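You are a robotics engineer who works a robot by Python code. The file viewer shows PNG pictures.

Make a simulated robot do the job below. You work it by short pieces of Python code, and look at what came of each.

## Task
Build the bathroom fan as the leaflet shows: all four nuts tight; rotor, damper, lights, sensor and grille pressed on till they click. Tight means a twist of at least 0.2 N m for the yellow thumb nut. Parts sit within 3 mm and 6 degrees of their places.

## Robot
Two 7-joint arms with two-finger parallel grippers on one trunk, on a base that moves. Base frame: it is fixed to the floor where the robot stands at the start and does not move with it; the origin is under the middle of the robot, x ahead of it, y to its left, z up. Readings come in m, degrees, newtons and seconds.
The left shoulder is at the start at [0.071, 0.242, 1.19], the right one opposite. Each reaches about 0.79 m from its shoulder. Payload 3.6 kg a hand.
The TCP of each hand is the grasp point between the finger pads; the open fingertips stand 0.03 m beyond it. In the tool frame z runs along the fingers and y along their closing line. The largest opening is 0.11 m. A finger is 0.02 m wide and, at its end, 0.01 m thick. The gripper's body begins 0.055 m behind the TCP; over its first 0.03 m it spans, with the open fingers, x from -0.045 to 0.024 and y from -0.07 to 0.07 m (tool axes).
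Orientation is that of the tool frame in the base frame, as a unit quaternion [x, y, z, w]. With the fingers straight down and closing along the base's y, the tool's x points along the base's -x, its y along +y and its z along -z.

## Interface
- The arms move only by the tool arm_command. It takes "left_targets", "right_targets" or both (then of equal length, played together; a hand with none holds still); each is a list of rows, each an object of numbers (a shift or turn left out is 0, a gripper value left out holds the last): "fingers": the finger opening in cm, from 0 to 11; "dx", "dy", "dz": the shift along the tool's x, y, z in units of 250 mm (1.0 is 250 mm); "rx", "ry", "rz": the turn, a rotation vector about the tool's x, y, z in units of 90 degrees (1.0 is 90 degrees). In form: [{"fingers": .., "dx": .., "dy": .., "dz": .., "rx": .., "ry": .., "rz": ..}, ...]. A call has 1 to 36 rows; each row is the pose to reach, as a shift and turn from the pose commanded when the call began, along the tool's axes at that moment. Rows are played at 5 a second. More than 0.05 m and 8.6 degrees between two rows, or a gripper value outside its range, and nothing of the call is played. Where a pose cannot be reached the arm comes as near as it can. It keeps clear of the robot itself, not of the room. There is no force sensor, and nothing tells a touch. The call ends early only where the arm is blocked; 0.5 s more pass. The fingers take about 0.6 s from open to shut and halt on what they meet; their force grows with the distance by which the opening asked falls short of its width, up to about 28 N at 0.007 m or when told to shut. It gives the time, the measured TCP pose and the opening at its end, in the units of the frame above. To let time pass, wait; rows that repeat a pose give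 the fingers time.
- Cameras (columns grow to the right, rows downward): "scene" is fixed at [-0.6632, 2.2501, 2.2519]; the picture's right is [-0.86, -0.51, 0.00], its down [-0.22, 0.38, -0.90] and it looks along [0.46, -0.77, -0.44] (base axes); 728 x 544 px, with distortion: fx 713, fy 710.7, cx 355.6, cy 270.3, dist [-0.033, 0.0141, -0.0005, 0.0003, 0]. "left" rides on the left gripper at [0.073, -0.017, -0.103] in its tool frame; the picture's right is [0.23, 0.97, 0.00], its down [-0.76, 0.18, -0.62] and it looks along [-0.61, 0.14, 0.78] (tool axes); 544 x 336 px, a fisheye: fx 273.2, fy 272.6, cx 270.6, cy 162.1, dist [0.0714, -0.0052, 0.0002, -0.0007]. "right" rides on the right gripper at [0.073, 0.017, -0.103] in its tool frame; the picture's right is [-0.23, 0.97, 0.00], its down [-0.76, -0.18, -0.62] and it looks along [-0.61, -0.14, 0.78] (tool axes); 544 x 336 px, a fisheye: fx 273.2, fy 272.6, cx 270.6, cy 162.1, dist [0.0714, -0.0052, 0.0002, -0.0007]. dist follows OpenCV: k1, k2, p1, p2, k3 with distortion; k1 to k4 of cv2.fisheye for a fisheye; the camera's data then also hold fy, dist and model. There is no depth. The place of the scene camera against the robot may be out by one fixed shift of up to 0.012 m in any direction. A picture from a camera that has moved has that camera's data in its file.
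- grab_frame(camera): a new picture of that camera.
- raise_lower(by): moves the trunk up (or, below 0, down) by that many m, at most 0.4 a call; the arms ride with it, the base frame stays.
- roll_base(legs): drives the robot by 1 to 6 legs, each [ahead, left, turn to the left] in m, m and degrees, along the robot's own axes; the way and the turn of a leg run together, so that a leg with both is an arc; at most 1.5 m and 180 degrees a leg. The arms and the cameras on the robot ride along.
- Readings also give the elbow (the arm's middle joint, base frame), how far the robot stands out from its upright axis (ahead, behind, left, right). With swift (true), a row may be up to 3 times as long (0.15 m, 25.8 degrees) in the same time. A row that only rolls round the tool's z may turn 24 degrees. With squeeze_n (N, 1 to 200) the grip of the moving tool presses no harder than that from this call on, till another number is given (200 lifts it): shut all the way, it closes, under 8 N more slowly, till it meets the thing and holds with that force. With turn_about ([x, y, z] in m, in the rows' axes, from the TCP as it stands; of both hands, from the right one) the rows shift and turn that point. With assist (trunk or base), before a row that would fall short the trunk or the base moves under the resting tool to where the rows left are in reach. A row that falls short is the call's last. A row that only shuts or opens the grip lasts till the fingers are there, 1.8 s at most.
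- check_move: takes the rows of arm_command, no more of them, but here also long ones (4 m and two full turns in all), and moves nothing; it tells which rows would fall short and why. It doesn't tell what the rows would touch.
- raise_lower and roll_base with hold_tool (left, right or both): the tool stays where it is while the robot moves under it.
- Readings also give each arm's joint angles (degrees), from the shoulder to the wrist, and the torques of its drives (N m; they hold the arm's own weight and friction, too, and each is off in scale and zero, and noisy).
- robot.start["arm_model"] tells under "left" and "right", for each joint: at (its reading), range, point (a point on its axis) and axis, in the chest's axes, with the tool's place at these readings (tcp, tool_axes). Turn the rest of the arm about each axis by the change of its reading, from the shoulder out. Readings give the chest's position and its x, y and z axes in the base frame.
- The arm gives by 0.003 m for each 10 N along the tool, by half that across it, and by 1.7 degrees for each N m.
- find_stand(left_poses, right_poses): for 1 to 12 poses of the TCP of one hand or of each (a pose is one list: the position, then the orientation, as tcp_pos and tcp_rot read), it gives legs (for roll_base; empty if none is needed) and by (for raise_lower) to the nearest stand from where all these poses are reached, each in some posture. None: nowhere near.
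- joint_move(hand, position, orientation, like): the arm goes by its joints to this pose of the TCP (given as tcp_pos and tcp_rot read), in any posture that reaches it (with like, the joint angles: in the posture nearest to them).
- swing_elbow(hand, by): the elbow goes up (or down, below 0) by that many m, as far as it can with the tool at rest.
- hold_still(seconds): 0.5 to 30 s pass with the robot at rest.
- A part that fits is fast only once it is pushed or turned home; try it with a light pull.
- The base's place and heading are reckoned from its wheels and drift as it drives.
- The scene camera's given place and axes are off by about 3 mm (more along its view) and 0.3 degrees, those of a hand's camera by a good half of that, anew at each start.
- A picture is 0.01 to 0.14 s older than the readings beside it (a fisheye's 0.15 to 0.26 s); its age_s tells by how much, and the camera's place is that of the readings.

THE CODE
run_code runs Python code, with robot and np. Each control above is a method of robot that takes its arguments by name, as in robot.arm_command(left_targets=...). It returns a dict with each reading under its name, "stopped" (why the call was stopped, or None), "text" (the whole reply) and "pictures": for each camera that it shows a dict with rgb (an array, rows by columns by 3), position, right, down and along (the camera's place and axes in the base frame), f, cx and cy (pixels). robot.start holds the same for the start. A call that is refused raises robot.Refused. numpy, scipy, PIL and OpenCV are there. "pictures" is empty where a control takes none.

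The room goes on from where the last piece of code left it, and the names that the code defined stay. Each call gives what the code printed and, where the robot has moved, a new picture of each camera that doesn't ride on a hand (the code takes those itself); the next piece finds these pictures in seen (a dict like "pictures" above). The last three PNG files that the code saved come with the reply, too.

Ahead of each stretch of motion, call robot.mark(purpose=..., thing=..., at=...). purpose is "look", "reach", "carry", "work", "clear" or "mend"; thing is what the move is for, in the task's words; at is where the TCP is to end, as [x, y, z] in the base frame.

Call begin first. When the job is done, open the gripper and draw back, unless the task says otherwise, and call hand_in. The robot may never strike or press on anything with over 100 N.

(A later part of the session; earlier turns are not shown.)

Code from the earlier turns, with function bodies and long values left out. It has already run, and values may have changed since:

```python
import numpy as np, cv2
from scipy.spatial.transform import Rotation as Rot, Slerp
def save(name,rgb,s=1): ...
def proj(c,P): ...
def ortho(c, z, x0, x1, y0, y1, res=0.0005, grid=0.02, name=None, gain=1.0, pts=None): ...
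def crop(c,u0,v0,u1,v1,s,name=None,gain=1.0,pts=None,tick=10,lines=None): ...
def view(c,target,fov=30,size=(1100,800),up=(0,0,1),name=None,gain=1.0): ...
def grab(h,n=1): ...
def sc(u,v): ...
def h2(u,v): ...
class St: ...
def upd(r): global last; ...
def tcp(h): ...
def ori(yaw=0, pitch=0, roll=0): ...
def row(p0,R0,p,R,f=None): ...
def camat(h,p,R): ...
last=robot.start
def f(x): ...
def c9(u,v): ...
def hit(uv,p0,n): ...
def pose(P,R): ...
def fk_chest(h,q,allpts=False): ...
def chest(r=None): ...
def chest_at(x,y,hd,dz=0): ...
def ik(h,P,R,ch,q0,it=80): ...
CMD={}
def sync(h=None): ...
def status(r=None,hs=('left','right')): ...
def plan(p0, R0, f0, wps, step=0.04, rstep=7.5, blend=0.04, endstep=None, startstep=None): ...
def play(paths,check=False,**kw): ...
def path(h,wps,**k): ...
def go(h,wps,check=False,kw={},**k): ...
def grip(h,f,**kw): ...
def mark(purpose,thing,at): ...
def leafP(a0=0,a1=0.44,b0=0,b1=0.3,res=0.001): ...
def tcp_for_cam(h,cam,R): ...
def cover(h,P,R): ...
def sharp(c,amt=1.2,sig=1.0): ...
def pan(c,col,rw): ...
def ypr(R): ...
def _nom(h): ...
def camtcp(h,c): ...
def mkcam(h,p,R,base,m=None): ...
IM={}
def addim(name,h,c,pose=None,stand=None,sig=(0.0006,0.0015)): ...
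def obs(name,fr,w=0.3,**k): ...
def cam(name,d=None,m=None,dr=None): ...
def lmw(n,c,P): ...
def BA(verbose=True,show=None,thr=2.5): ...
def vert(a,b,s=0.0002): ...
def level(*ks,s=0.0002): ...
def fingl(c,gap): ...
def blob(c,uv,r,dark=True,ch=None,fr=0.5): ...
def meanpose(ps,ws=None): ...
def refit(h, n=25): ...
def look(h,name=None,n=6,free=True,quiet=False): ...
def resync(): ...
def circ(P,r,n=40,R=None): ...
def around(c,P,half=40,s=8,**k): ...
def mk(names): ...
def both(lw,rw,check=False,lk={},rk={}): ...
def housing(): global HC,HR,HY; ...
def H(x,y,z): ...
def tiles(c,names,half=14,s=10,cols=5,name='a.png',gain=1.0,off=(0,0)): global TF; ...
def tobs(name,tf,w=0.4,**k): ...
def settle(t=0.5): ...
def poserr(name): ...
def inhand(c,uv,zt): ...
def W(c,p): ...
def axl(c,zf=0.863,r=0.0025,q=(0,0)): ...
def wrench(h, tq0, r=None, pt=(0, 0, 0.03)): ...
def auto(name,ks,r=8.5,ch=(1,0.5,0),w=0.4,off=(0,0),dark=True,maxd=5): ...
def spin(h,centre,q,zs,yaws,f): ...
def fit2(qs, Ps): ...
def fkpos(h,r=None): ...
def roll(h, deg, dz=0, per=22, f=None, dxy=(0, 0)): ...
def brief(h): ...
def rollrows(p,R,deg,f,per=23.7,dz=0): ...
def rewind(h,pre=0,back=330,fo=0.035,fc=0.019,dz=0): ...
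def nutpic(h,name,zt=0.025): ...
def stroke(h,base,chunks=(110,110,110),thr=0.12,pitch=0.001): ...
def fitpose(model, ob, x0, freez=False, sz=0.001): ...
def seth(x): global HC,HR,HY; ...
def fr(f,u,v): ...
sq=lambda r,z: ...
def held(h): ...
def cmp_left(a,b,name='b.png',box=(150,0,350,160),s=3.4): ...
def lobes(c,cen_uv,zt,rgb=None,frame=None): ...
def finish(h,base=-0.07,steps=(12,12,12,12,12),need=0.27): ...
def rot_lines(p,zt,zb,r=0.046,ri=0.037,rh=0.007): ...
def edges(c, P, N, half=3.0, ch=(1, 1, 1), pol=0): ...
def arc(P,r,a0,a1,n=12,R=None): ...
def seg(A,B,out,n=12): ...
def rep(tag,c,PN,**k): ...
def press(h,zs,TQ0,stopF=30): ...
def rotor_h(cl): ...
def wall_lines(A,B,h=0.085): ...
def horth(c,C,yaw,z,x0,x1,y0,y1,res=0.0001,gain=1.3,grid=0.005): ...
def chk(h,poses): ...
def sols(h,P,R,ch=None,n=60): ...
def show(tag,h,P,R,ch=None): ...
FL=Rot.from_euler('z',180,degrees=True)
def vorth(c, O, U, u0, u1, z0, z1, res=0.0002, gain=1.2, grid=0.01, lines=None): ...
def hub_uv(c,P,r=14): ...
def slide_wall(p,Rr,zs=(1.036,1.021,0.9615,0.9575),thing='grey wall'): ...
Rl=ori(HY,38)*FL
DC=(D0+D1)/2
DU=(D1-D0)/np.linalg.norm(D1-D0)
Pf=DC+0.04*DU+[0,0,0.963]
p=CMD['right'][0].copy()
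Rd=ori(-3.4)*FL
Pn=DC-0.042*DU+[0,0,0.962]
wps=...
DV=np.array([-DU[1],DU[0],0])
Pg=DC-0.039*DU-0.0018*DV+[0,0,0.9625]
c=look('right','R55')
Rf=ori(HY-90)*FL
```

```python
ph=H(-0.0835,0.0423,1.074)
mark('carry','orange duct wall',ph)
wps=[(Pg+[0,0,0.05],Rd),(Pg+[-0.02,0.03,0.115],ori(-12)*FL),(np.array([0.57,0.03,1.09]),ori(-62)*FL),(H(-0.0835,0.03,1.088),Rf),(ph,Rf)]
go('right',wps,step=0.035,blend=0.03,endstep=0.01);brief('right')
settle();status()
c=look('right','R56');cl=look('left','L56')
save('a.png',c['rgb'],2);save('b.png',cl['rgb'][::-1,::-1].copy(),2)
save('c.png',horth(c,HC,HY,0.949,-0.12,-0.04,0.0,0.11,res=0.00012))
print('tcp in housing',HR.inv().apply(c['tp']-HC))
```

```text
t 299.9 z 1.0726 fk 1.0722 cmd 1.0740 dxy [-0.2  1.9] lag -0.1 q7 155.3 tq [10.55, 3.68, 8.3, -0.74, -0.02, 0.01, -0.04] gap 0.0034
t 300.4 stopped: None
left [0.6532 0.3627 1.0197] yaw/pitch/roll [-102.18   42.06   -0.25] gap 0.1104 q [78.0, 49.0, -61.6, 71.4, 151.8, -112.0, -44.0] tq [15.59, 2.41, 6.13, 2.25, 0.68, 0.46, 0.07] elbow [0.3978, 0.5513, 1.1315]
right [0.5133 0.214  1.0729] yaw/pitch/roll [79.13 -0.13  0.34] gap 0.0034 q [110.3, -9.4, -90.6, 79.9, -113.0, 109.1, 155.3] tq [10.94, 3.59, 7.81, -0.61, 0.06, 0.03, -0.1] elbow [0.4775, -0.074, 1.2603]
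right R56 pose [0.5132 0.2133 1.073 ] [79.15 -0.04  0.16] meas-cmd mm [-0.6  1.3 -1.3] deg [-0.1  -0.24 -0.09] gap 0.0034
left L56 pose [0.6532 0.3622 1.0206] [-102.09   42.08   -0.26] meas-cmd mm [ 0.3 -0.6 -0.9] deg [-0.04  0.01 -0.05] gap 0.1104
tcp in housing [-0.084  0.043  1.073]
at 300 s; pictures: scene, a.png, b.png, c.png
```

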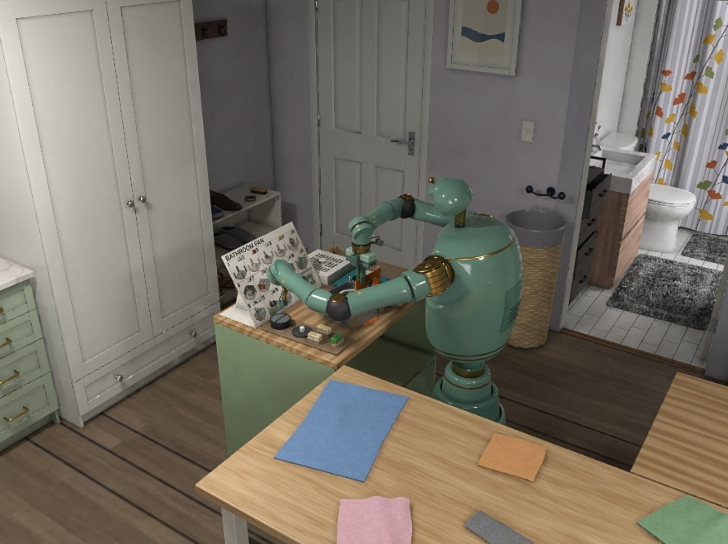

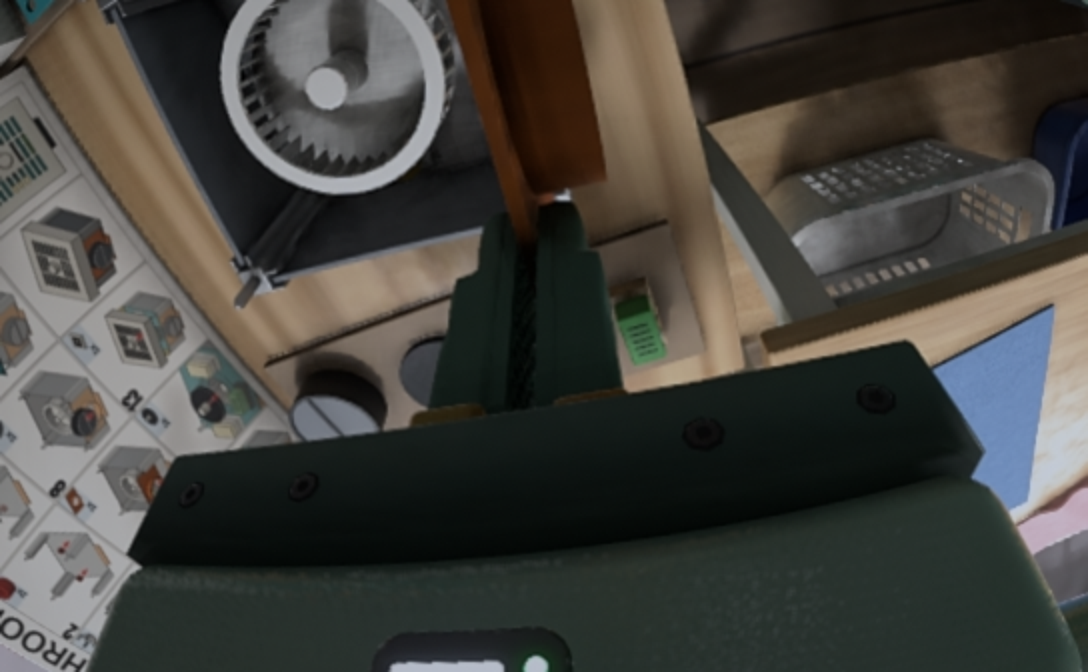

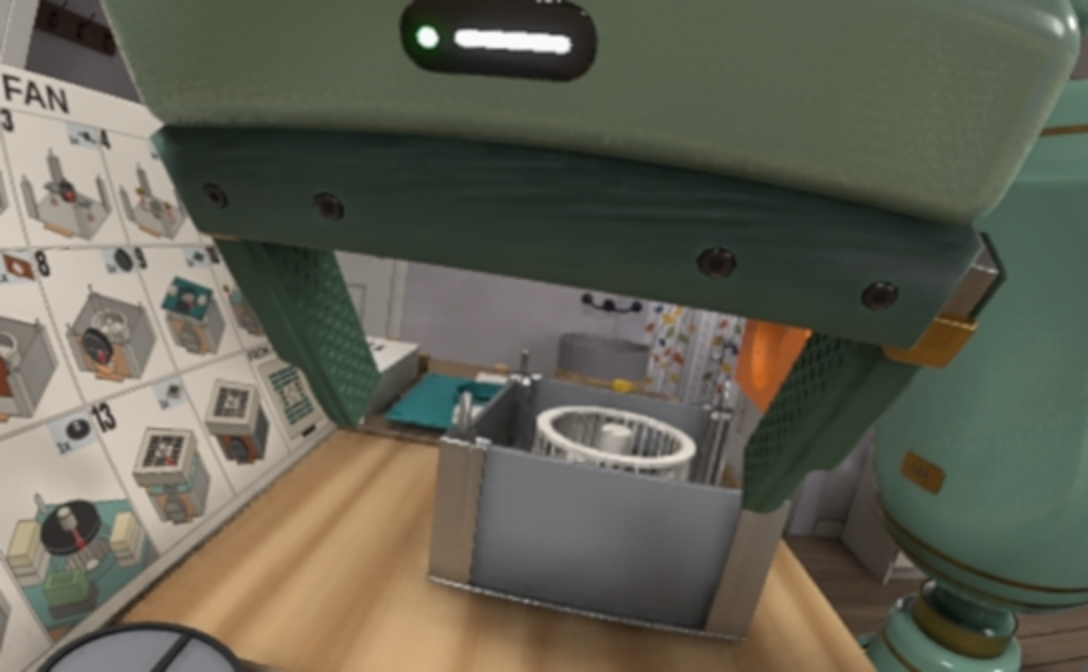

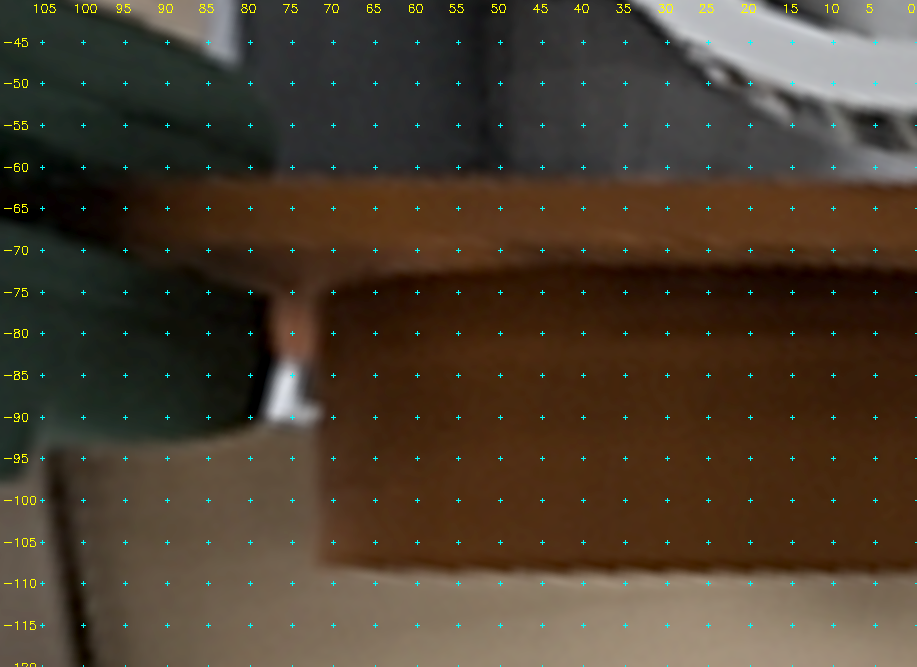

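```python
ok=slide_wall(H(-0.0833,0.0418,0),Rf,zs=(1.037,1.022,0.9615,0.959),thing='orange duct wall')
print(ok)
settle()
c=look('right','R57');cl=look('left','L57')
save('a.png',c['rgb'],2);save('b.png',cl['rgb'][::-1,::-1].copy(),2)
```

```text
t 301.8 z 1.0358 fk 1.0361 cmd 1.0370 dxy [-0.3 -1.3] lag -0.1 q7 157.8 tq [10.52, 2.2, 8.18, -0.52, 0.01, 0.0, -0.1] gap 0.0034
[ 0.0469 -0.4958  0.3253]
t 302.8 z 1.0203 fk 1.0214 cmd 1.0220 dxy [-0.5 -0.5] lag -0.1 q7 158.6 tq [10.69, 1.8, 7.9, -0.47, -0.11, 0.02, -0.08] gap 0.0034
[-0.374  -0.1959  0.6722]
t 304.2 z 0.9593 fk 0.9589 cmd 0.9590 dxy [-0.8 -0.3] lag -0.1 q7 161.4 tq [9.48, 0.58, 7.21, -0.29, -0.31, -0.48, -0.1] gap 0.0034
[-1.0703 -2.9499  4.741 ]
True
right R57 pose [0.5134 0.2117 0.959 ] [79.15 -0.06  0.08] meas-cmd mm [-0.6 -0.5  0. ] deg [-0.13 -0.13 -0.11] gap 0.0034
left L57 pose [0.6528 0.3621 1.0208] [-102.05   42.05   -0.26] meas-cmd mm [-0.5 -0.8 -0.3] deg [ 0.01 -0.01  0.03] gap 0.1104
at 305 s; pictures: scene, a.png, b.png
```

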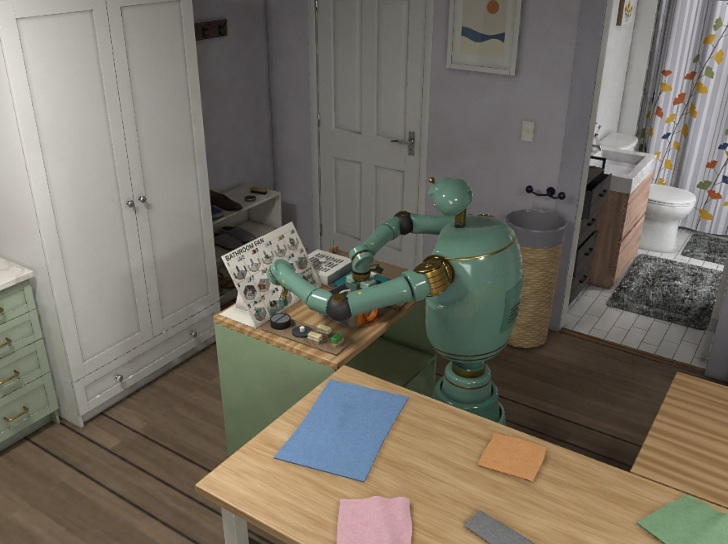

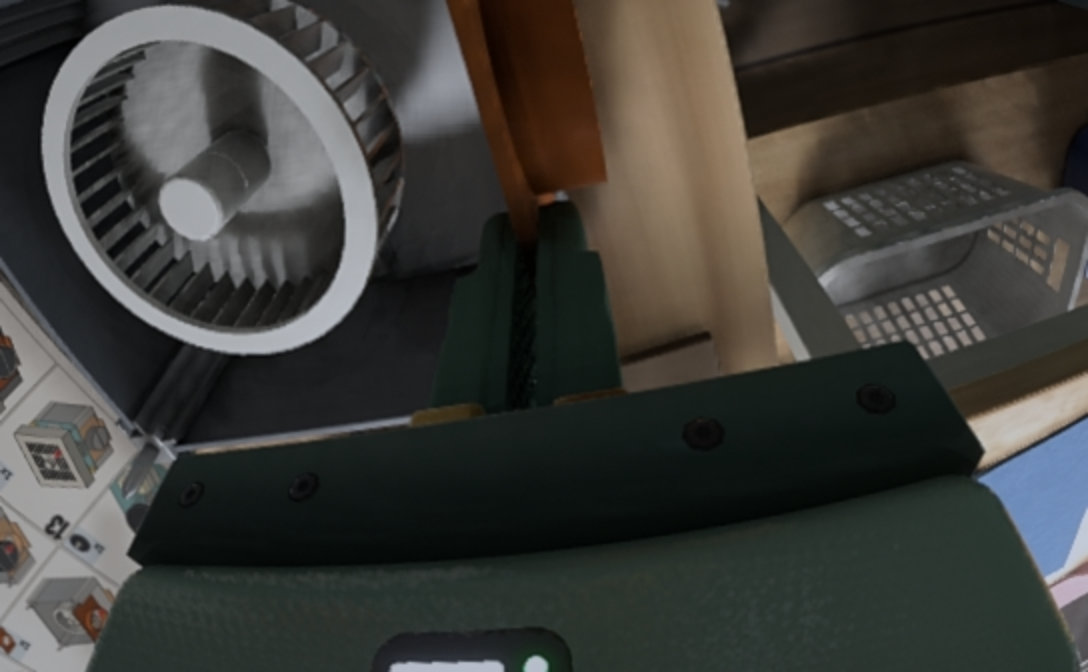

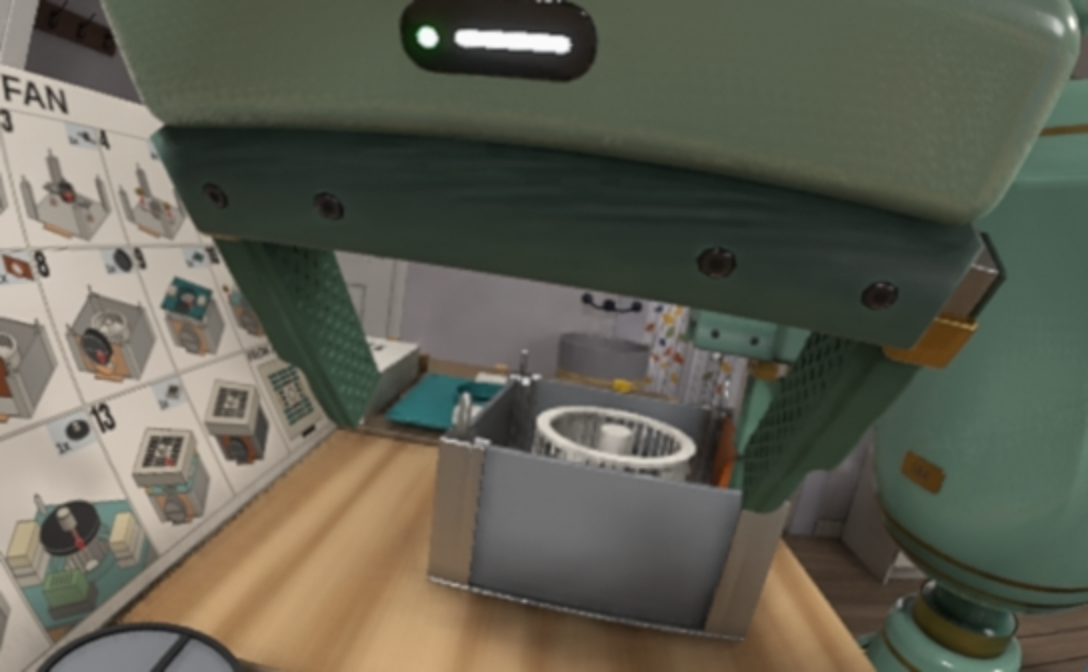

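```python
cc=cam('R53');save('a.png',cc['rgb'][0:230,30:220].copy(),4)
cc=cam('L52');save('b.png',cc['rgb'][::-1,::-1][100:336,0:200].copy(),4)
for k in IM:
    try:
        cc=cam(k);Pd=np.array([0.77,0.38,0.88]);uv=proj(cc,Pd);d=np.linalg.norm(cc['position']-Pd)
        if 0<uv[0]<cc['rgb'].shape[1] and 0<uv[1]<cc['rgb'].shape[0] and d<0.45: print(k,np.round(uv),round(d,3),np.round(cc['position'],3))
    except Exception as e: print(k,e)
```

```text
LC [482.  23.] 0.251 [0.717 0.219 1.066]
R16 [366. 269.] 0.332 [0.531 0.204 1.03 ]
R17 [470. 223.] 0.31 [0.534 0.239 1.022]
R18 [428. 275.] 0.31 [0.531 0.22  0.996]
R21 [532. 176.] 0.345 [0.524 0.195 1.036]
R25 [397. 293.] 0.427 [0.51  0.077 1.033]
R27 [224. 322.] 0.429 [0.549 0.037 1.014]
R28 [320. 323.] 0.428 [0.524 0.055 1.012]
R29 [183. 304.] 0.443 [0.506 0.06  1.035]
R30 [214. 313.] 0.383 [0.556 0.091 1.012]
R31 [436. 276.] 0.429 [0.503 0.082 1.035]
R33 [384. 266.] 0.343 [0.523 0.198 1.033]
R36 [457. 216.] 0.389 [0.512 0.161 1.072]
R38 [497. 200.] 0.368 [0.517 0.174 1.051]
R43 [ 0. 84.] 0.442 [0.548 0.058 1.085]
R52 [147.  67.] 0.405 [0.576 0.222 1.199]
R53 [89. 36.] 0.32 [0.577 0.224 1.083]
R57 [151. 268.] 0.414 [0.482 0.144 1.061]
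at 305 s; pictures: a.png, b.png
```

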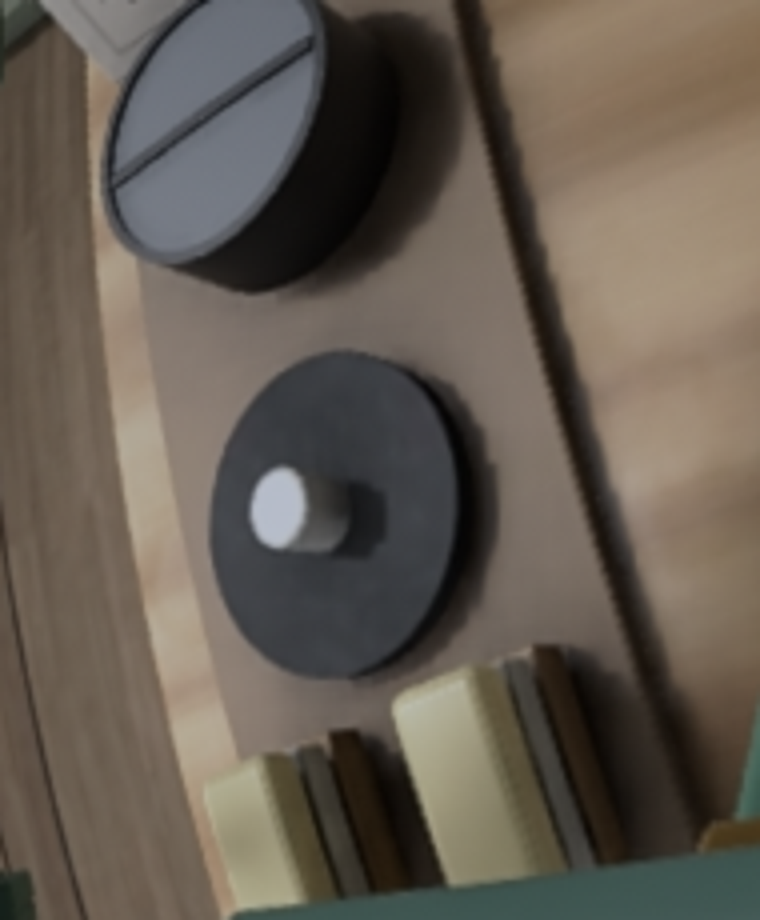

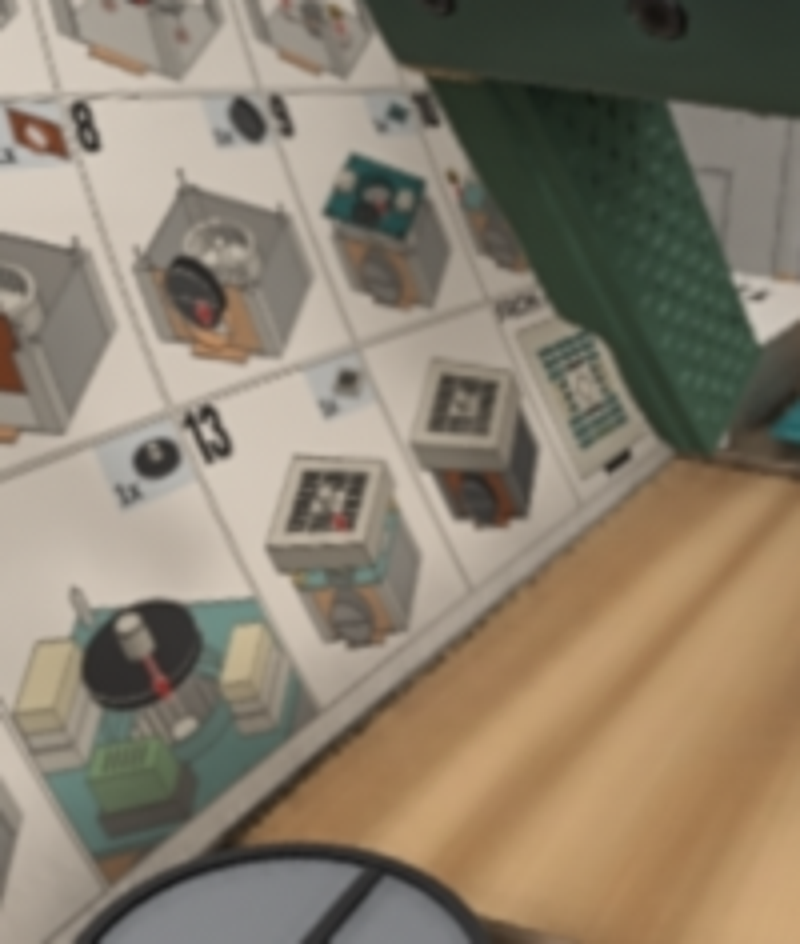

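```python
cc=cam('LC');save('a.png',sharp(cc,0.8)['rgb'],3)
ims=[]
for k in ['R52','R53']:
    ims.append(ortho(cam(k),0.900,0.72,0.83,0.33,0.44,res=0.0002,grid=0.01))
save('b.png',np.hstack(ims))
```

```text
at 305 s; pictures: a.png, b.png
```

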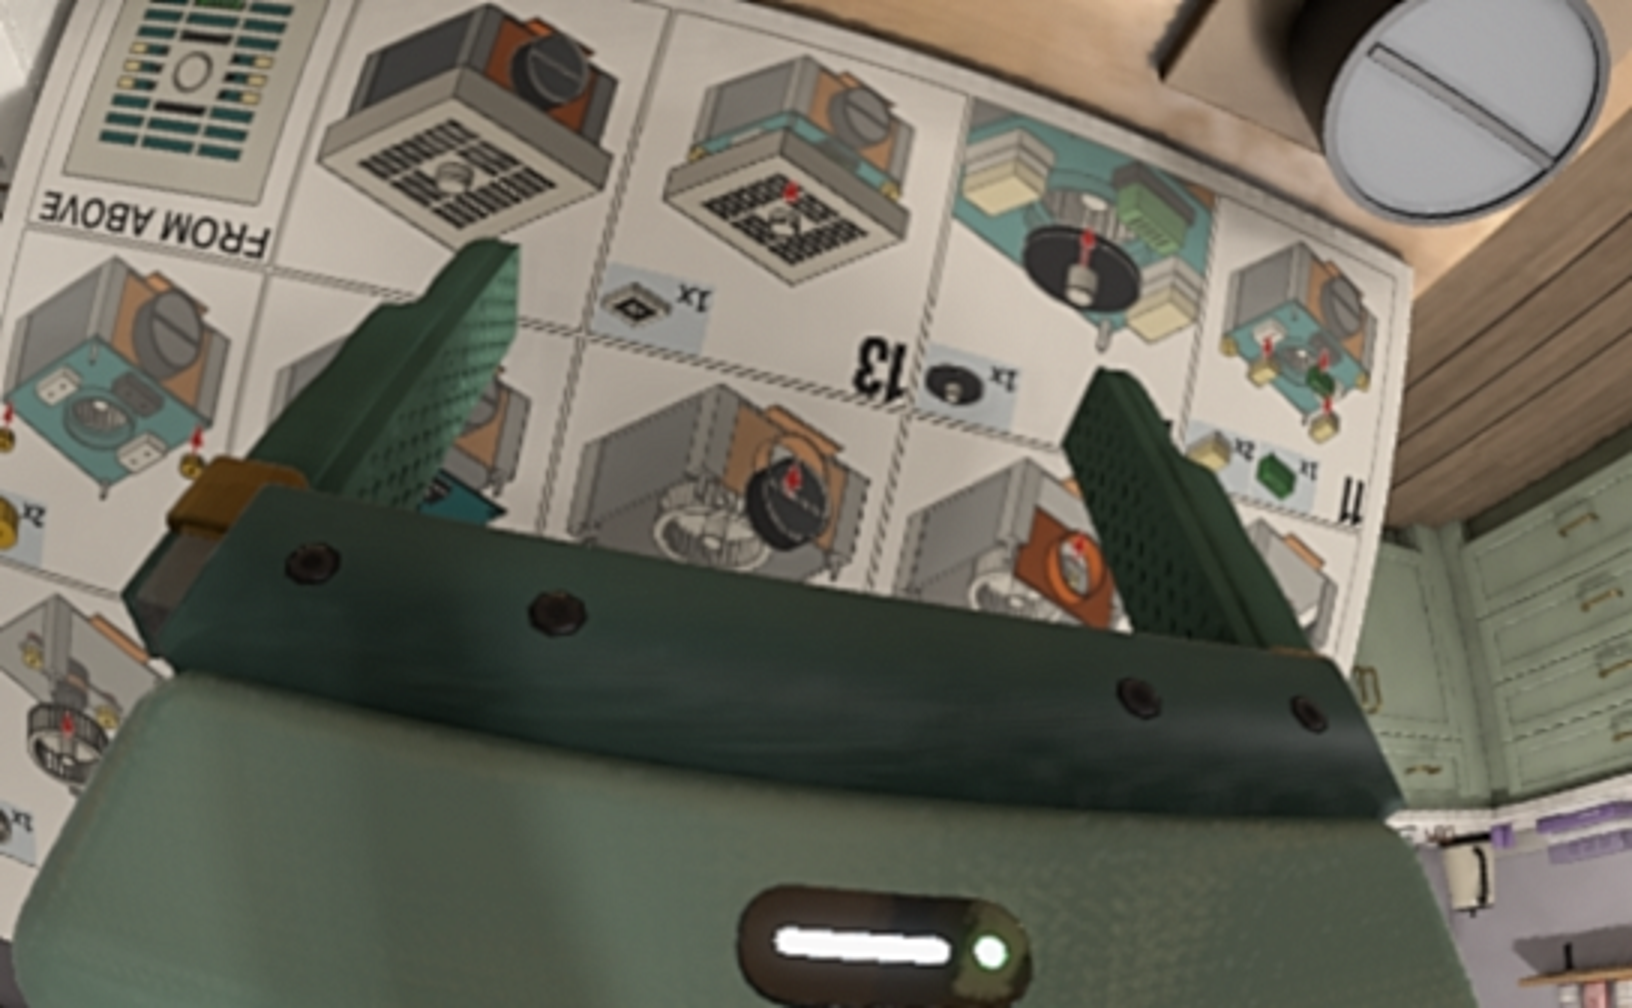

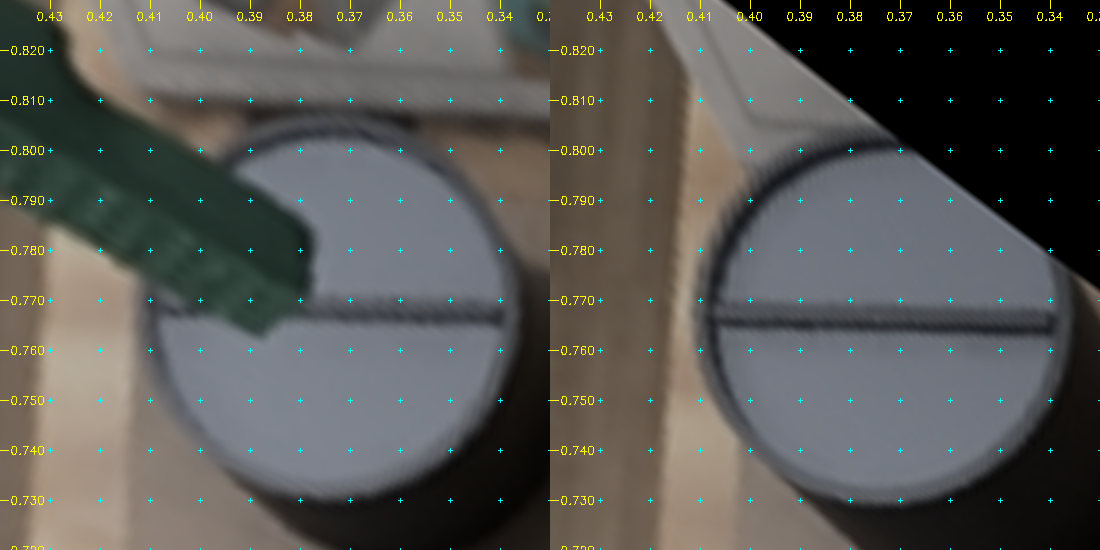

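```python
DP=np.array([0.7675,0.374,0.866])
p0=45;s=0.02;a=0.022
Rp=ori(-1.4,p0)*FL
Pp=DP+[0,0,a]-Rp.apply([0,0,s])
Rq=ori(HY,90-p0)
def Pq(off,zc=0.9075,y=0): return H(-0.085-a-off,y,zc)-Rq.apply([0,0,s])
print(Pp,Pq(0),Pq(0.03))
show('pick','left',Pp,Rp);show('place',"left",Pq(0),Rq);show('pre','left',Pq(0.03),Rq)
print({k:v for k,v in last.items() if 'stand' in k or 'out' in k or 'chest' in k})
hov=Pp-Rp.apply([0,0,0.06])
chk('left',[(np.array([0.66,0.38,1.03]),ori(-50,40)*Rot.from_euler('z',90,degrees=True)),(hov,Rp),(Pp,Rp)])
chk('left',[(np.array([0.66,0.38,1.03]),ori(-50,40)*Rot.from_euler('z',-90,degrees=True)),(hov,Rp),(Pp,Rp)])
```

```text
[0.7534 0.3743 0.9021] [0.4687 0.178  0.9216] [0.4392 0.1836 0.9216]
pick 46
    [ 35.   5.   4.  90. 162.  86. -30.] elbow z 0.93
    [  77.   49.  -88.   90. -158.   54.   47.] elbow z 1.11
    [ 108.   39. -137.   90. -155.   36.   87.] elbow z 1.22
    [ 43. -19.  32.  90.  15. -85. 171.] elbow z 0.96
    [  92.   47. -110.   90.   49.  -46.  -94.] elbow z 1.16
    [ 113.   34. -146.   90.   38.  -32.  -65.] elbow z 1.24
place 0
pre 0
{'stands out': [0.627, 0.317, 0.533, 0.303], 'chest position': [0.1635, 0.0861, 1.1968], 'chest axes': [[0.9903, 0.0036, -0.1389], [-0.0037, 1.0, 0.0001], [0.1389, 0.0004, 0.9903]]}
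every row is in reach
every row is in reach
at 305 s; pictures: scene
```

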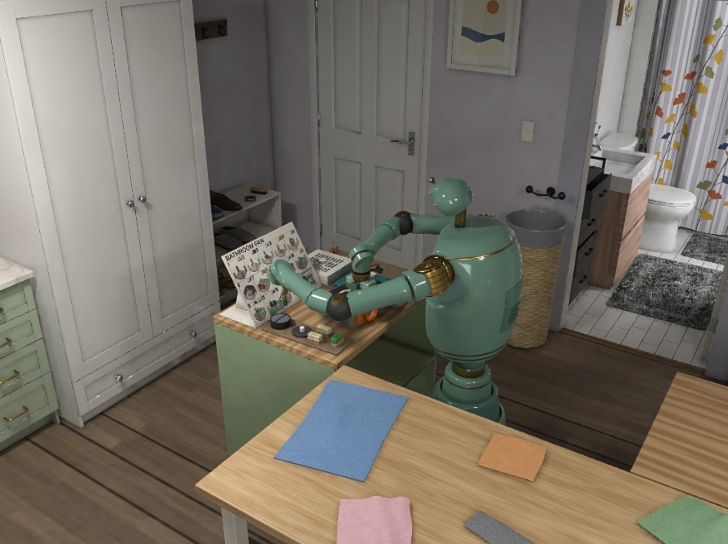

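```python
def pose(P,R): return list(map(float,P))+list(map(float,R.as_quat()))
seq=[(np.array([0.66,0.38,1.03]),ori(-50,40)*Rot.from_euler('z',90,degrees=True)),(hov,Rp),(Pp,Rp),(hov+[0,0,0.05],Rp),(np.array([0.58,0.35,1.03]),ori(-5,45)*Rot.from_euler('z',90,degrees=True)),(np.array([0.47,0.30,1.02]),Rq),(Pq(0.03),Rq),(Pq(0),Rq)]
chk('left',seq)
r=robot.find_stand(left_poses=[pose(Pp,Rp),pose(Pq(0.03),Rq),pose(Pq(0),Rq)],right_poses=[pose(*CMD['right'])]);print(r['text'])
r=robot.find_stand(left_poses=[pose(Pq(0.03),Rq),pose(Pq(0),Rq)]);print(r['text'])
cp,cR=chest(last);print(cp,cR)
print(robot.start['chest position'],robot.start['chest axes'])
```

```text
left hand would fall short: row 6, 7, 8 (row 6: joint 4 at its end (1 is at the shoulder); short by 0.088 m and 64.0 degrees; the last pose is in reach with the trunk moved by 0.05 m; with assist the robot looks for a place from which the rows are in reach)
legs: [[-0.075, 0.15, 0.0]]
by: 0.0
legs: []
by: 0.1
[0.1635 0.0861 1.1968] [[ 0.9903 -0.0037  0.1389]
 [ 0.0036  1.      0.0004]
 [-0.1389  0.0001  0.9903]]
[0.0517, 0.0004, 1.1925] [[0.9898, 0.0, -0.1423], [0.0, 1.0, -0.0001], [0.1423, 0.0001, 0.9898]]
at 305 s; pictures: scene
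```

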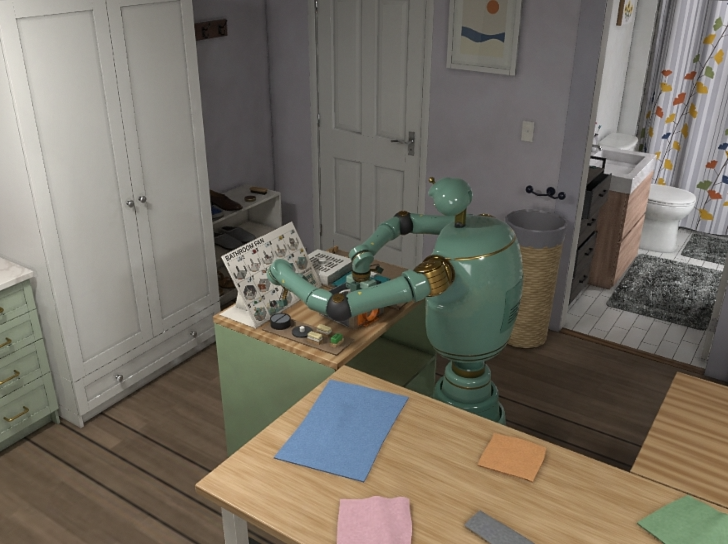

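```python
ch0=chest(last)
for dz in (0.08,0.12):
    ch=(ch0[0]+[0,0,dz],ch0[1])
    print('=== dz',dz)
    show('pick','left',Pp,Rp,ch);show('place',"left",Pq(0),Rq,ch);show('pre','left',Pq(0.03),Rq,ch);show('pre hi','left',Pq(0.03)+[0,0.03,0.05],Rq,ch)
    show('hold','right',CMD['right'][0]+[0,0,0.006],CMD['right'][1],ch)
```

```text
=== dz 0.08
pick 25
    [ 33.  -5.  16.  79. 163.  69. -38.] elbow z 1.00
    [ 33.  -5.  16.  79. 163.  69. -38.] elbow z 1.00
    [ 33.  -5.  16.  79. 163.  69. -38.] elbow z 1.00
    [ 36. -12.  26.  79.  17. -69. 171.] elbow z 1.01
    [  86.   40. -117.   79.   35.  -37.  -82.] elbow z 1.21
    [ 100.   30. -146.   79.   23.  -30.  -51.] elbow z 1.26
place 40
    [-14.   2. -30. 133. 136.  80. 171.] elbow z 0.98
    [  74.   30. -121.  133.  145.  109. -106.] elbow z 1.14
    [  96.    9. -145.  133.  158.  105.  -72.] elbow z 1.24
    [ -5.  16. -41. 133.   6. -88.  58.] elbow z 0.97
    [  61.   35. -108.  133.   31. -109.  131.] elbow z 1.10
    [  94.   13. -142.  133.   43. -106.  169.] elbow z 1.23
pre 37
    [  -7.   21.  -45.  136.  130.   89. -168.] elbow z 0.98
    [  49.   37. -102.  136.  132.  113. -127.] elbow z 1.07
    [  93.    9. -146.  136.  151.  115.  -76.] elbow z 1.22
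    [-12.  16. -39. 136.   1. -85.  54.] elbow z 0.98
    [  52.   37. -104.  136.   27. -113.  129.] elbow z 1.08
    [  87.   16. -140.  136.   44. -116.  171.] elbow z 1.20
pre hi 0
hold 33
    [ 44. -22. -50.  76. 131. 154.  95.] elbow z 1.06
    [  90.  -11. -104.   76. -121.   90.  163.] elbow z 1.23
    [ 112.  -22. -130.   76.  -77.   60.  168.] elbow z 1.32
    [  44.  -22.  -50.   76.   81. -154.   44.] elbow z 1.06
    [  83.  -10.  -95.   76.  107. -101.   40.] elbow z 1.19
    [ 112.  -22. -130.   76.  136.  -60.   20.] elbow z 1.32
=== dz 0.12
pick 31
    [ 35. -11.  27.  72. 163.  60. -46.] elbow z 1.05
    [ 35. -11.  27.  72. 163.  60. -46.] elbow z 1.05
    [ 35. -11.  28.  72. 163.  60. -46.] elbow z 1.05
    [ 34.  -8.  22.  72.  18. -60. 171.] elbow z 1.05
    [  83.   36. -122.   72.   27.  -32.  -74.] elbow z 1.23
    [  94.   27. -146.   72.   16.  -28.  -44.] elbow z 1.27
place 32
    [-19.  -2. -25. 126. 142.  67. 171.] elbow z 1.02
    [  66.   30. -120.  126.  142.  104. -105.] elbow z 1.15
    [  86.   15. -142.  126.  151.  104.  -80.] elbow z 1.23
    [ -8.  14. -38. 126.  -0. -77.  53.] elbow z 1.01
    [ 43.  36. -95. 126.  18. -99. 117.] elbow z 1.09
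    [  89.   11. -145.  126.   38. -103.  171.] elbow z 1.24
pre 38
    [-25.  -2. -25. 129. 142.  64. 171.] elbow z 1.04
    [  59.   33. -117.  129.  134.  108. -111.] elbow z 1.13
    [  85.   11. -146.  129.  147.  112.  -78.] elbow z 1.22
    [-12.  18. -40. 129.  -4. -76.  57.] elbow z 1.02
    [  48.   37. -105.  129.   18. -105.  126.] elbow z 1.10
    [  82.   15. -142.  129.   37. -112.  169.] elbow z 1.21
pre hi 33
    [-21.   8. -26. 140. 140.  79. 171.] elbow z 1.03
    [  61.   42. -113.  140.  135.  111. -118.] elbow z 1.15
    [  91.   21. -144.  140.  144.  114.  -85.] elbow z 1.25
    [ -7.  27. -42. 140.   8. -89.  65.] elbow z 1.03
    [  54.   43. -106.  140.   25. -109.  128.] elbow z 1.14
    [  91.   20. -145.  140.   40. -114.  171.] elbow z 1.26
hold 40
    [ 41. -22. -49.  72. 138. 140. 102.] elbow z 1.09
    [ 104.  -22. -131.   72.  -84.   60.  169.] elbow z 1.33
    [ 104.  -22. -131.   72.  -84.   60.  169.] elbow z 1.33
    [  40.  -22.  -49.   72.   66. -140.   31.] elbow z 1.09
    [  88.  -13. -110.   72.  110.  -83.   33.] elbow z 1.25
    [ 104.  -22. -131.   72.  129.  -60.   22.] elbow z 1.33
at 305 s; pictures: none, as the robot has not moved
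```

```python
mark('clear','orange duct wall',CMD['right'][0])
grip('right',0.018)
mark('reach','damper',hov)
r=robot.raise_lower(by=0.12,hold_tool='both');print(r['text'][:600]);upd(r);status()
print(last['chest position'],last['chest axes'])
print(CMD)
```

```text
time: 307.8
left_tcp_pos: [0.6539, 0.3617, 1.0195]
left_tcp_rot: [0.725, 0.588, -0.278, 0.227]
left_finger_gap: 0.1104
left_joint angles: [66.1, 38.1, -62.2, 50.7, 143.2, -106.6, -62.8]
left_joint torques: [17.3, 3.2, 4.84, 3.42, 0.69, 0.36, 0.14]
left_elbow: [0.3931, 0.5017, 1.1994]
right_tcp_pos: [0.5142, 0.2118, 0.9568]
right_tcp_rot: [-0.637, 0.771, -0.002, -0.001]
right_finger_gap: 0.0184
right_joint angles: [80.5, -13.4, -106.1, 65.0, -121.7, 86.8, 157.0]
right_joint torques: [10.64, -2.97, 6.77, 0.48, 0.02, -0.03, -0.12]
right_elbow: [0.4426, -0.0534, 1.2352]
trunk travel left (down, up
t 307.8 stopped: None
left [0.6539 0.3617 1.0195] yaw/pitch/roll [-101.98   42.06   -0.17] gap 0.1104 q [66.1, 38.1, -62.2, 50.7, 143.2, -106.6, -62.8] tq [17.3, 3.2, 4.84, 3.42, 0.69, 0.36, 0.14] elbow [0.3931, 0.5017, 1.1994]
right [0.5142 0.2118 0.9568] yaw/pitch/roll [79.13 -0.23  0.1 ] gap 0.0184 q [80.5, -13.4, -106.1, 65.0, -121.7, 86.8, 157.0] tq [10.64, -2.97, 6.77, 0.48, 0.02, -0.03, -0.12] elbow [0.4426, -0.0534, 1.2352]
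[0.1365, 0.0871, 1.3109] [[0.9982, 0.0036, -0.0603], [-0.0036, 1.0, -0.0002], [0.0603, 0.0005, 0.9982]]
{'left': (array([0.653 , 0.3625, 1.021 ]), Rotation.from_matrix(array([[ 0.1551,  0.9786, -0.1355],
                            [ 0.726 , -0.206 , -0.6561],
                            [-0.6699,  0.0034, -0.7424]]))), 'right': (array([0.5136, 0.2119, 0.959 ]), Rotation.from_matrix(array([[-0.1873, -0.9823,  0.0001],
                            [-0.9823,  0.1873, -0.0001],
                            [ 0.0001, -0.0001, -1.    ]])))}
at 308 s; pictures: scene
```

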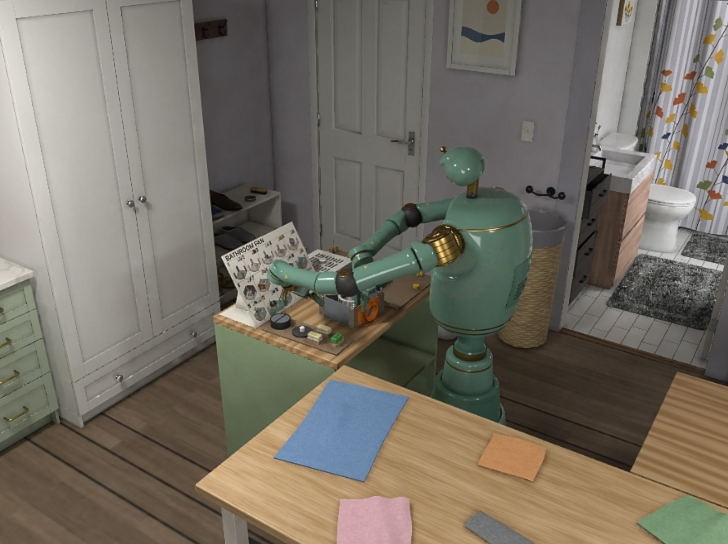

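```python
print(r['text'][600:])
settle()
c=look('right','R58');cl=look('left','L58')
for tw in (90,-90):
    seq=[(np.array([0.67,0.38,1.01]),ori(-50,40)*Rot.from_euler('z',tw,degrees=True)),(hov,Rp),(Pp,Rp),(hov+[0,0,0.05],Rp),(np.array([0.60,0.36,1.02]),ori(-5,45)*Rot.from_euler('z',90,degrees=True)),(np.array([0.46,0.32,1.0]),Rq),(Pq(0.035),Rq),(Pq(0),Rq)]
    chk('left',seq)
    seq[4]=(np.array([0.60,0.36,1.02]),ori(-5,45)*Rot.from_euler('z',-90,degrees=True))
    chk('left',seq)
save('a.png',c['rgb'],2)
```

```text
): [-0.426, 0.337]
robot x, y, heading: [0.112, 0.0873, 0.3]
stands out: [0.627, 0.317, 0.487, 0.306]
chest position: [0.1365, 0.0871, 1.3109]
chest axes: [[0.9982, 0.0036, -0.0603], [-0.0036, 1.0, -0.0002], [0.0603, 0.0005, 0.9982]]
right R58 pose [0.5143 0.2123 0.9579] [79.15 -0.07  0.06] meas-cmd mm [ 1.   0.7 -1.6] deg [-0.11 -0.05 -0.07] gap 0.0184
left L58 pose [0.6535 0.3618 1.0206] [-102.08   42.08   -0.26] meas-cmd mm [ 0.8 -1.2 -0.6] deg [-0.03  0.01 -0.05] gap 0.1104
every row is in reach
every row is in reach
every row is in reach
every row is in reach
at 308 s; pictures: scene, a.png
```

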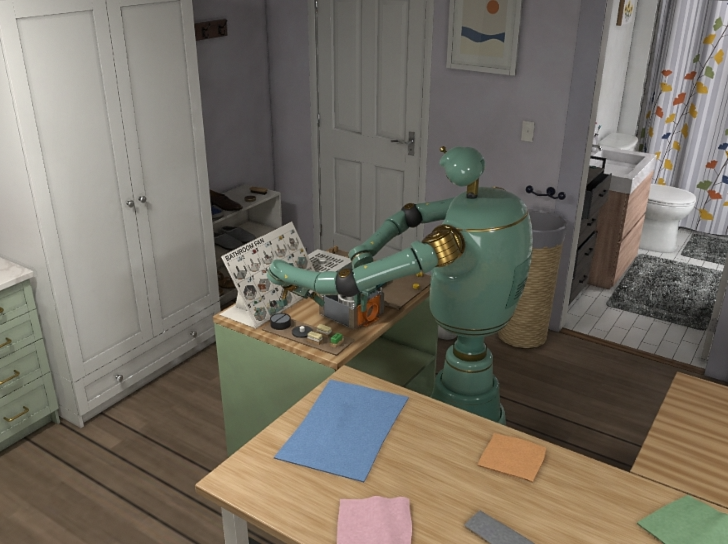

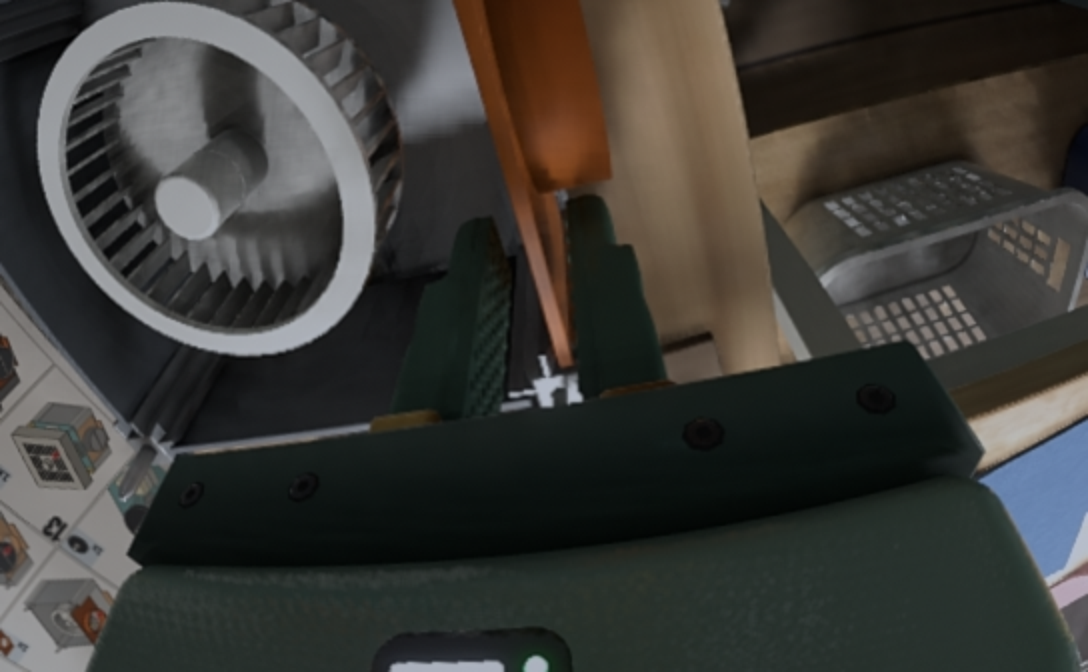

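```python
from scipy.spatial.transform import Slerp
def sim(h,seq,start=None,q0=None,n=8,ch=None):
    ch=ch or chest(last);q=np.array(last[h+'_joint angles'] if q0 is None else q0,float);P,R=start or CMD[h]
    for P2,R2 in [w[:2] for w in seq]:
        sl=Slerp([0,1],Rot.concatenate([R,R2]))
        for t in np.linspace(0,1,n+1)[1:]:
            o=ik(h,P+(P2-P)*t,sl(t),ch,q);q=np.array(o[0] if isinstance(o,tuple) else o)
        print(np.round(P2,3),np.round(q),np.round(o[1:],4) if isinstance(o,tuple) else '', 'turn %.0f'%np.degrees((R.inv()*R2).magnitude()));P,R=P2,R2
    return q
print(ik('left',*CMD['left'],chest(last),np.array(last['left_joint angles'])))
for tw in (90,-90):
    print('tw',tw)
    seq=[(np.array([0.67,0.38,1.01]),ori(-50,40)*Rot.from_euler('z',tw,degrees=True)),(hov,Rp),(Pp,Rp)]
    q=sim('left',seq)
    for t2 in (90,-90):
        print('  t2',t2)
        sim('left',[(hov+[0,0,0.05],Rp),(np.array([0.60,0.36,1.02]),ori(-5,45)*Rot.from_euler('z',t2,degrees=True)),(np.array([0.46,0.32,1.0]),Rq),(Pq(0.035),Rq),(Pq(0),Rq)],start=(Pp,Rp),q0=q)
```

```text
(array([  66.1244,   38.1553,  -62.1973,   50.8187,  143.2003, -106.5326,  -62.7723]), np.float64(1.6066943346483443e-05), array([[0.1552, 0.2608, 1.31  ],
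       [0.1549, 0.3288, 1.31  ],
       [0.2201, 0.3869, 1.2763],
       [0.3926, 0.5022, 1.2023],
       [0.4862, 0.5156, 1.1818],
       [0.679 , 0.4872, 1.162 ],
       [0.6714, 0.451 , 1.1211]]))
tw 90
Traceback (most recent call last):
  File "code118", line 15, in <module>
    q=sim('left',seq)
  File "code118", line 9, in sim
    print(np.round(P2,3),np.round(q),np.round(o[1:],4) if isinstance(o,tuple) else '', 'turn %.0f'%np.degrees((R.inv()*R2).magnitude()));P,R=P2,R2
                                     ~~~~~~~~^^^^^^^^^
ValueError: setting an array element with a sequence. The requested array has an inhomogeneous shape after 1 dimensions. The detected shape was (2,) + inhomogeneous part.
at 308 s; pictures: none, as the robot has not moved
```

```python
def sim(h,seq,start=None,q0=None,n=8,ch=None):
    ch=ch or chest(last);q=np.array(last[h+'_joint angles'] if q0 is None else q0,float);P,R=start or CMD[h]
    for P2,R2 in [w[:2] for w in seq]:
        sl=Slerp([0,1],Rot.concatenate([R,R2]))
        for t in np.linspace(0,1,n+1)[1:]:
            q,e,pts=ik(h,P+(P2-P)*t,sl(t),ch,q)
        print(np.round(P2,3),np.round(q),'err %.4f'%e, 'turn %.0f'%np.degrees((R.inv()*R2).magnitude()),'elbow',np.round(pts[3],2));P,R=P2,R2
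    return q
for tw in (90,-90):
    print('tw',tw)
    seq=[(np.array([0.67,0.38,1.01]),ori(-50,40)*Rot.from_euler('z',tw,degrees=True)),(hov,Rp),(Pp,Rp)]
    q=sim('left',seq)
    for t2 in (90,-90):
        print('  t2',t2)
        sim('left',[(hov+[0,0,0.05],Rp),(np.array([0.60,0.36,1.02]),ori(-5,45)*Rot.from_euler('z',t2,degrees=True)),(np.array([0.46,0.32,1.0]),Rq),(Pq(0.035),Rq),(Pq(0),Rq)],start=(Pp,Rp),q0=q)
print('direct',np.degrees((CMD['left'][1].inv()*Rp).magnitude()));sim('left',[(hov,Rp)])
```

```text
tw 90
[0.67 0.38 1.01] [  48.   52.  -49.   84.  102.  -64. -107.] err 0.0000 turn 59 elbow [0.32 0.56 1.17]
[0.711 0.375 0.945] [  46.   42.  -60.   85.   39.  -55. -117.] err 0.0000 turn 62 elbow [0.33 0.52 1.14]
[0.753 0.374 0.902] [  49.   33.  -63.   64.   38.  -42. -126.] err 0.0000 turn 0 elbow [0.36 0.48 1.13]
  t2 90
[0.711 0.375 0.995] [  49.   45.  -59.   91.   46.  -62. -116.] err 0.0000 turn 0 elbow [0.33 0.53 1.16]
[0.6  0.36 1.02] [ 21.  48. -32. 120.  46. -80. -26.] err 0.0000 turn 87 elbow [0.24 0.55 1.11]
[0.46 0.32 1.  ] [-17.  27.  -9. 143.  35. -85.  42.] err 0.0000 turn 86 elbow [0.08 0.47 1.04]
[0.434 0.185 0.922] [-19.   9. -33. 128.  -1. -74.  44.] err 0.0000 turn 0 elbow [0.06 0.36 1.01]
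[0.469 0.178 0.922] [-12.   7. -31. 123.   3. -75.  43.] err 0.0001 turn 0 elbow [0.09 0.35 1.  ]
  t2 -90
[0.711 0.375 0.995] [  49.   45.  -59.   91.   46.  -62. -116.] err 0.0000 turn 0 elbow [0.33 0.53 1.16]
[0.6  0.36 1.02] [  82.   62. -108.  120.   38.  -61. -171.] err 0.0000 turn 93 elbow [0.32 0.59 1.27]
[0.46 0.32 1.  ] [  89.   22. -146.  143.   56. -134. -171.] err 0.1003 turn 94 elbow [0.45 0.43 1.26]
[0.434 0.185 0.922] [  84.    2. -146.  129.   54. -121. -171.] err 0.0411 turn 0 elbow [0.46 0.33 1.24]
[0.469 0.178 0.922] [  88.   -0. -146.  126.   54. -115. -171.] err 0.0567 turn 0 elbow [0.46 0.31 1.25]
tw -90
[0.67 0.38 1.01] [ 72.  57. -87.  84. 115. -44.  65.] err 0.0000 turn 133 elbow [0.33 0.58 1.24]
[0.711 0.375 0.945] [ 29. -14.  26.  85.  18. -73. 171.] err 0.0000 turn 129 elbow [0.31 0.27 1.04]
[0.753 0.374 0.902] [ 35.  -8.  24.  64.  14. -57. 169.] err 0.0000 turn 0 elbow [0.34 0.3  1.06]
  t2 90
[0.711 0.375 0.995] [ 34. -18.  30.  91.  17. -83. 171.] err 0.0000 turn 0 elbow [0.33 0.25 1.06]
[0.6  0.36 1.02] [111. -22. 146. 117. -10. -73. 158.] err 0.0307 turn 87 elbow [0.44 0.23 1.38]
[0.46 0.32 1.  ] [169. 121. 146. 143.  12. -71.  79.] err 0.0347 turn 86 elbow [0.13 0.59 1.13]
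[0.434 0.185 0.922] [169. 146. 134. 132.  -1. -72.  70.] err 0.0432 turn 0 elbow [0.11 0.49 1.04]
[0.469 0.178 0.922] [169. 146. 138. 131.   1. -67.  65.] err 0.0666 turn 0 elbow [0.11 0.49 1.04]
  t2 -90
[0.711 0.375 0.995] [ 34. -18.  30.  91.  17. -83. 171.] err 0.0000 turn 0 elbow [0.33 0.25 1.06]
[0.6  0.36 1.02] [ 10.   4.   6. 120.  41. -99. 113.] err 0.0000 turn 93 elbow [0.22 0.35 1.  ]
[0.46 0.32 1.  ] [-14.  40. -16. 143.  33. -82.  55.] err 0.0000 turn 94 elbow [0.11 0.52 1.07]
[0.434 0.185 0.922] [-13.  17. -40. 128.   1. -78.  57.] err 0.0000 turn 0 elbow [0.09 0.4  1.01]
[0.469 0.178 0.922] [ -7.  15. -38. 123.   4. -79.  55.] err 0.0001 turn 0 elbow [0.12 0.39 1.  ]
direct 112.15374909409344
[0.711 0.375 0.945] [  51.   44.  -69.   85.   39.  -52. -111.] err 0.0002 turn 112 elbow [0.34 0.53 1.16]
at 308 s; pictures: none, as the robot has not moved
```

```python
sl=Slerp([0,1],Rot.concatenate([CMD['left'][1],Rp]))
mark('reach','damper',hov)
phold=H(-0.0838,0.0435,0.967)
lw=[(np.array([0.685,0.375,1.0]),sl(0.8),0.10),(hov,Rp,0.10)]
rw=[(phold,Rf,0.018),(phold+[0,0,0.0002],Rf,0.018)]
both(lw,rw,lk=dict(step=0.03,blend=0.02,endstep=0.012),rk=dict(step=0.004))
settle();status()
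c=look('right','R59');cl=look('left','L59')
save('a.png',cl['rgb'],2);save('b.png',ortho(cl,0.900,0.72,0.83,0.32,0.43,res=0.00015,grid=0.01));save('c.png',c['rgb'],2)
```

```text
t 312.6 stopped: None
left [0.7113 0.3773 0.9435] yaw/pitch/roll [178.73 -45.03  -0.22] gap 0.1009 q [50.2, 44.3, -67.4, 84.6, 39.2, -52.2, -112.3] tq [14.1, 3.9, 6.13, 3.41, -0.36, 0.29, 0.1] elbow [0.3389, 0.5272, 1.1532]
right [0.5146 0.2145 0.9665] yaw/pitch/roll [79.13 -0.23  0.1 ] gap 0.0184 q [81.6, -13.5, -105.6, 65.9, -121.3, 87.7, 157.2] tq [10.84, -1.89, 6.95, 0.56, 0.03, 0.04, -0.09] elbow [0.4456, -0.054, 1.2434]
right R59 pose [0.5139 0.2142 0.9669] [79.16 -0.07  0.05] meas-cmd mm [ 0.5  0.7 -0.4] deg [-0.14 -0.06 -0.06] gap 0.0184
left L59 pose [0.7105 0.3763 0.9443] [178.67 -45.02  -0.09] meas-cmd mm [-0.8  1.7 -0.4] deg [-0.12 -0.03  0.  ] gap 0.1009
at 313 s; pictures: scene, a.png, b.png, c.png
```

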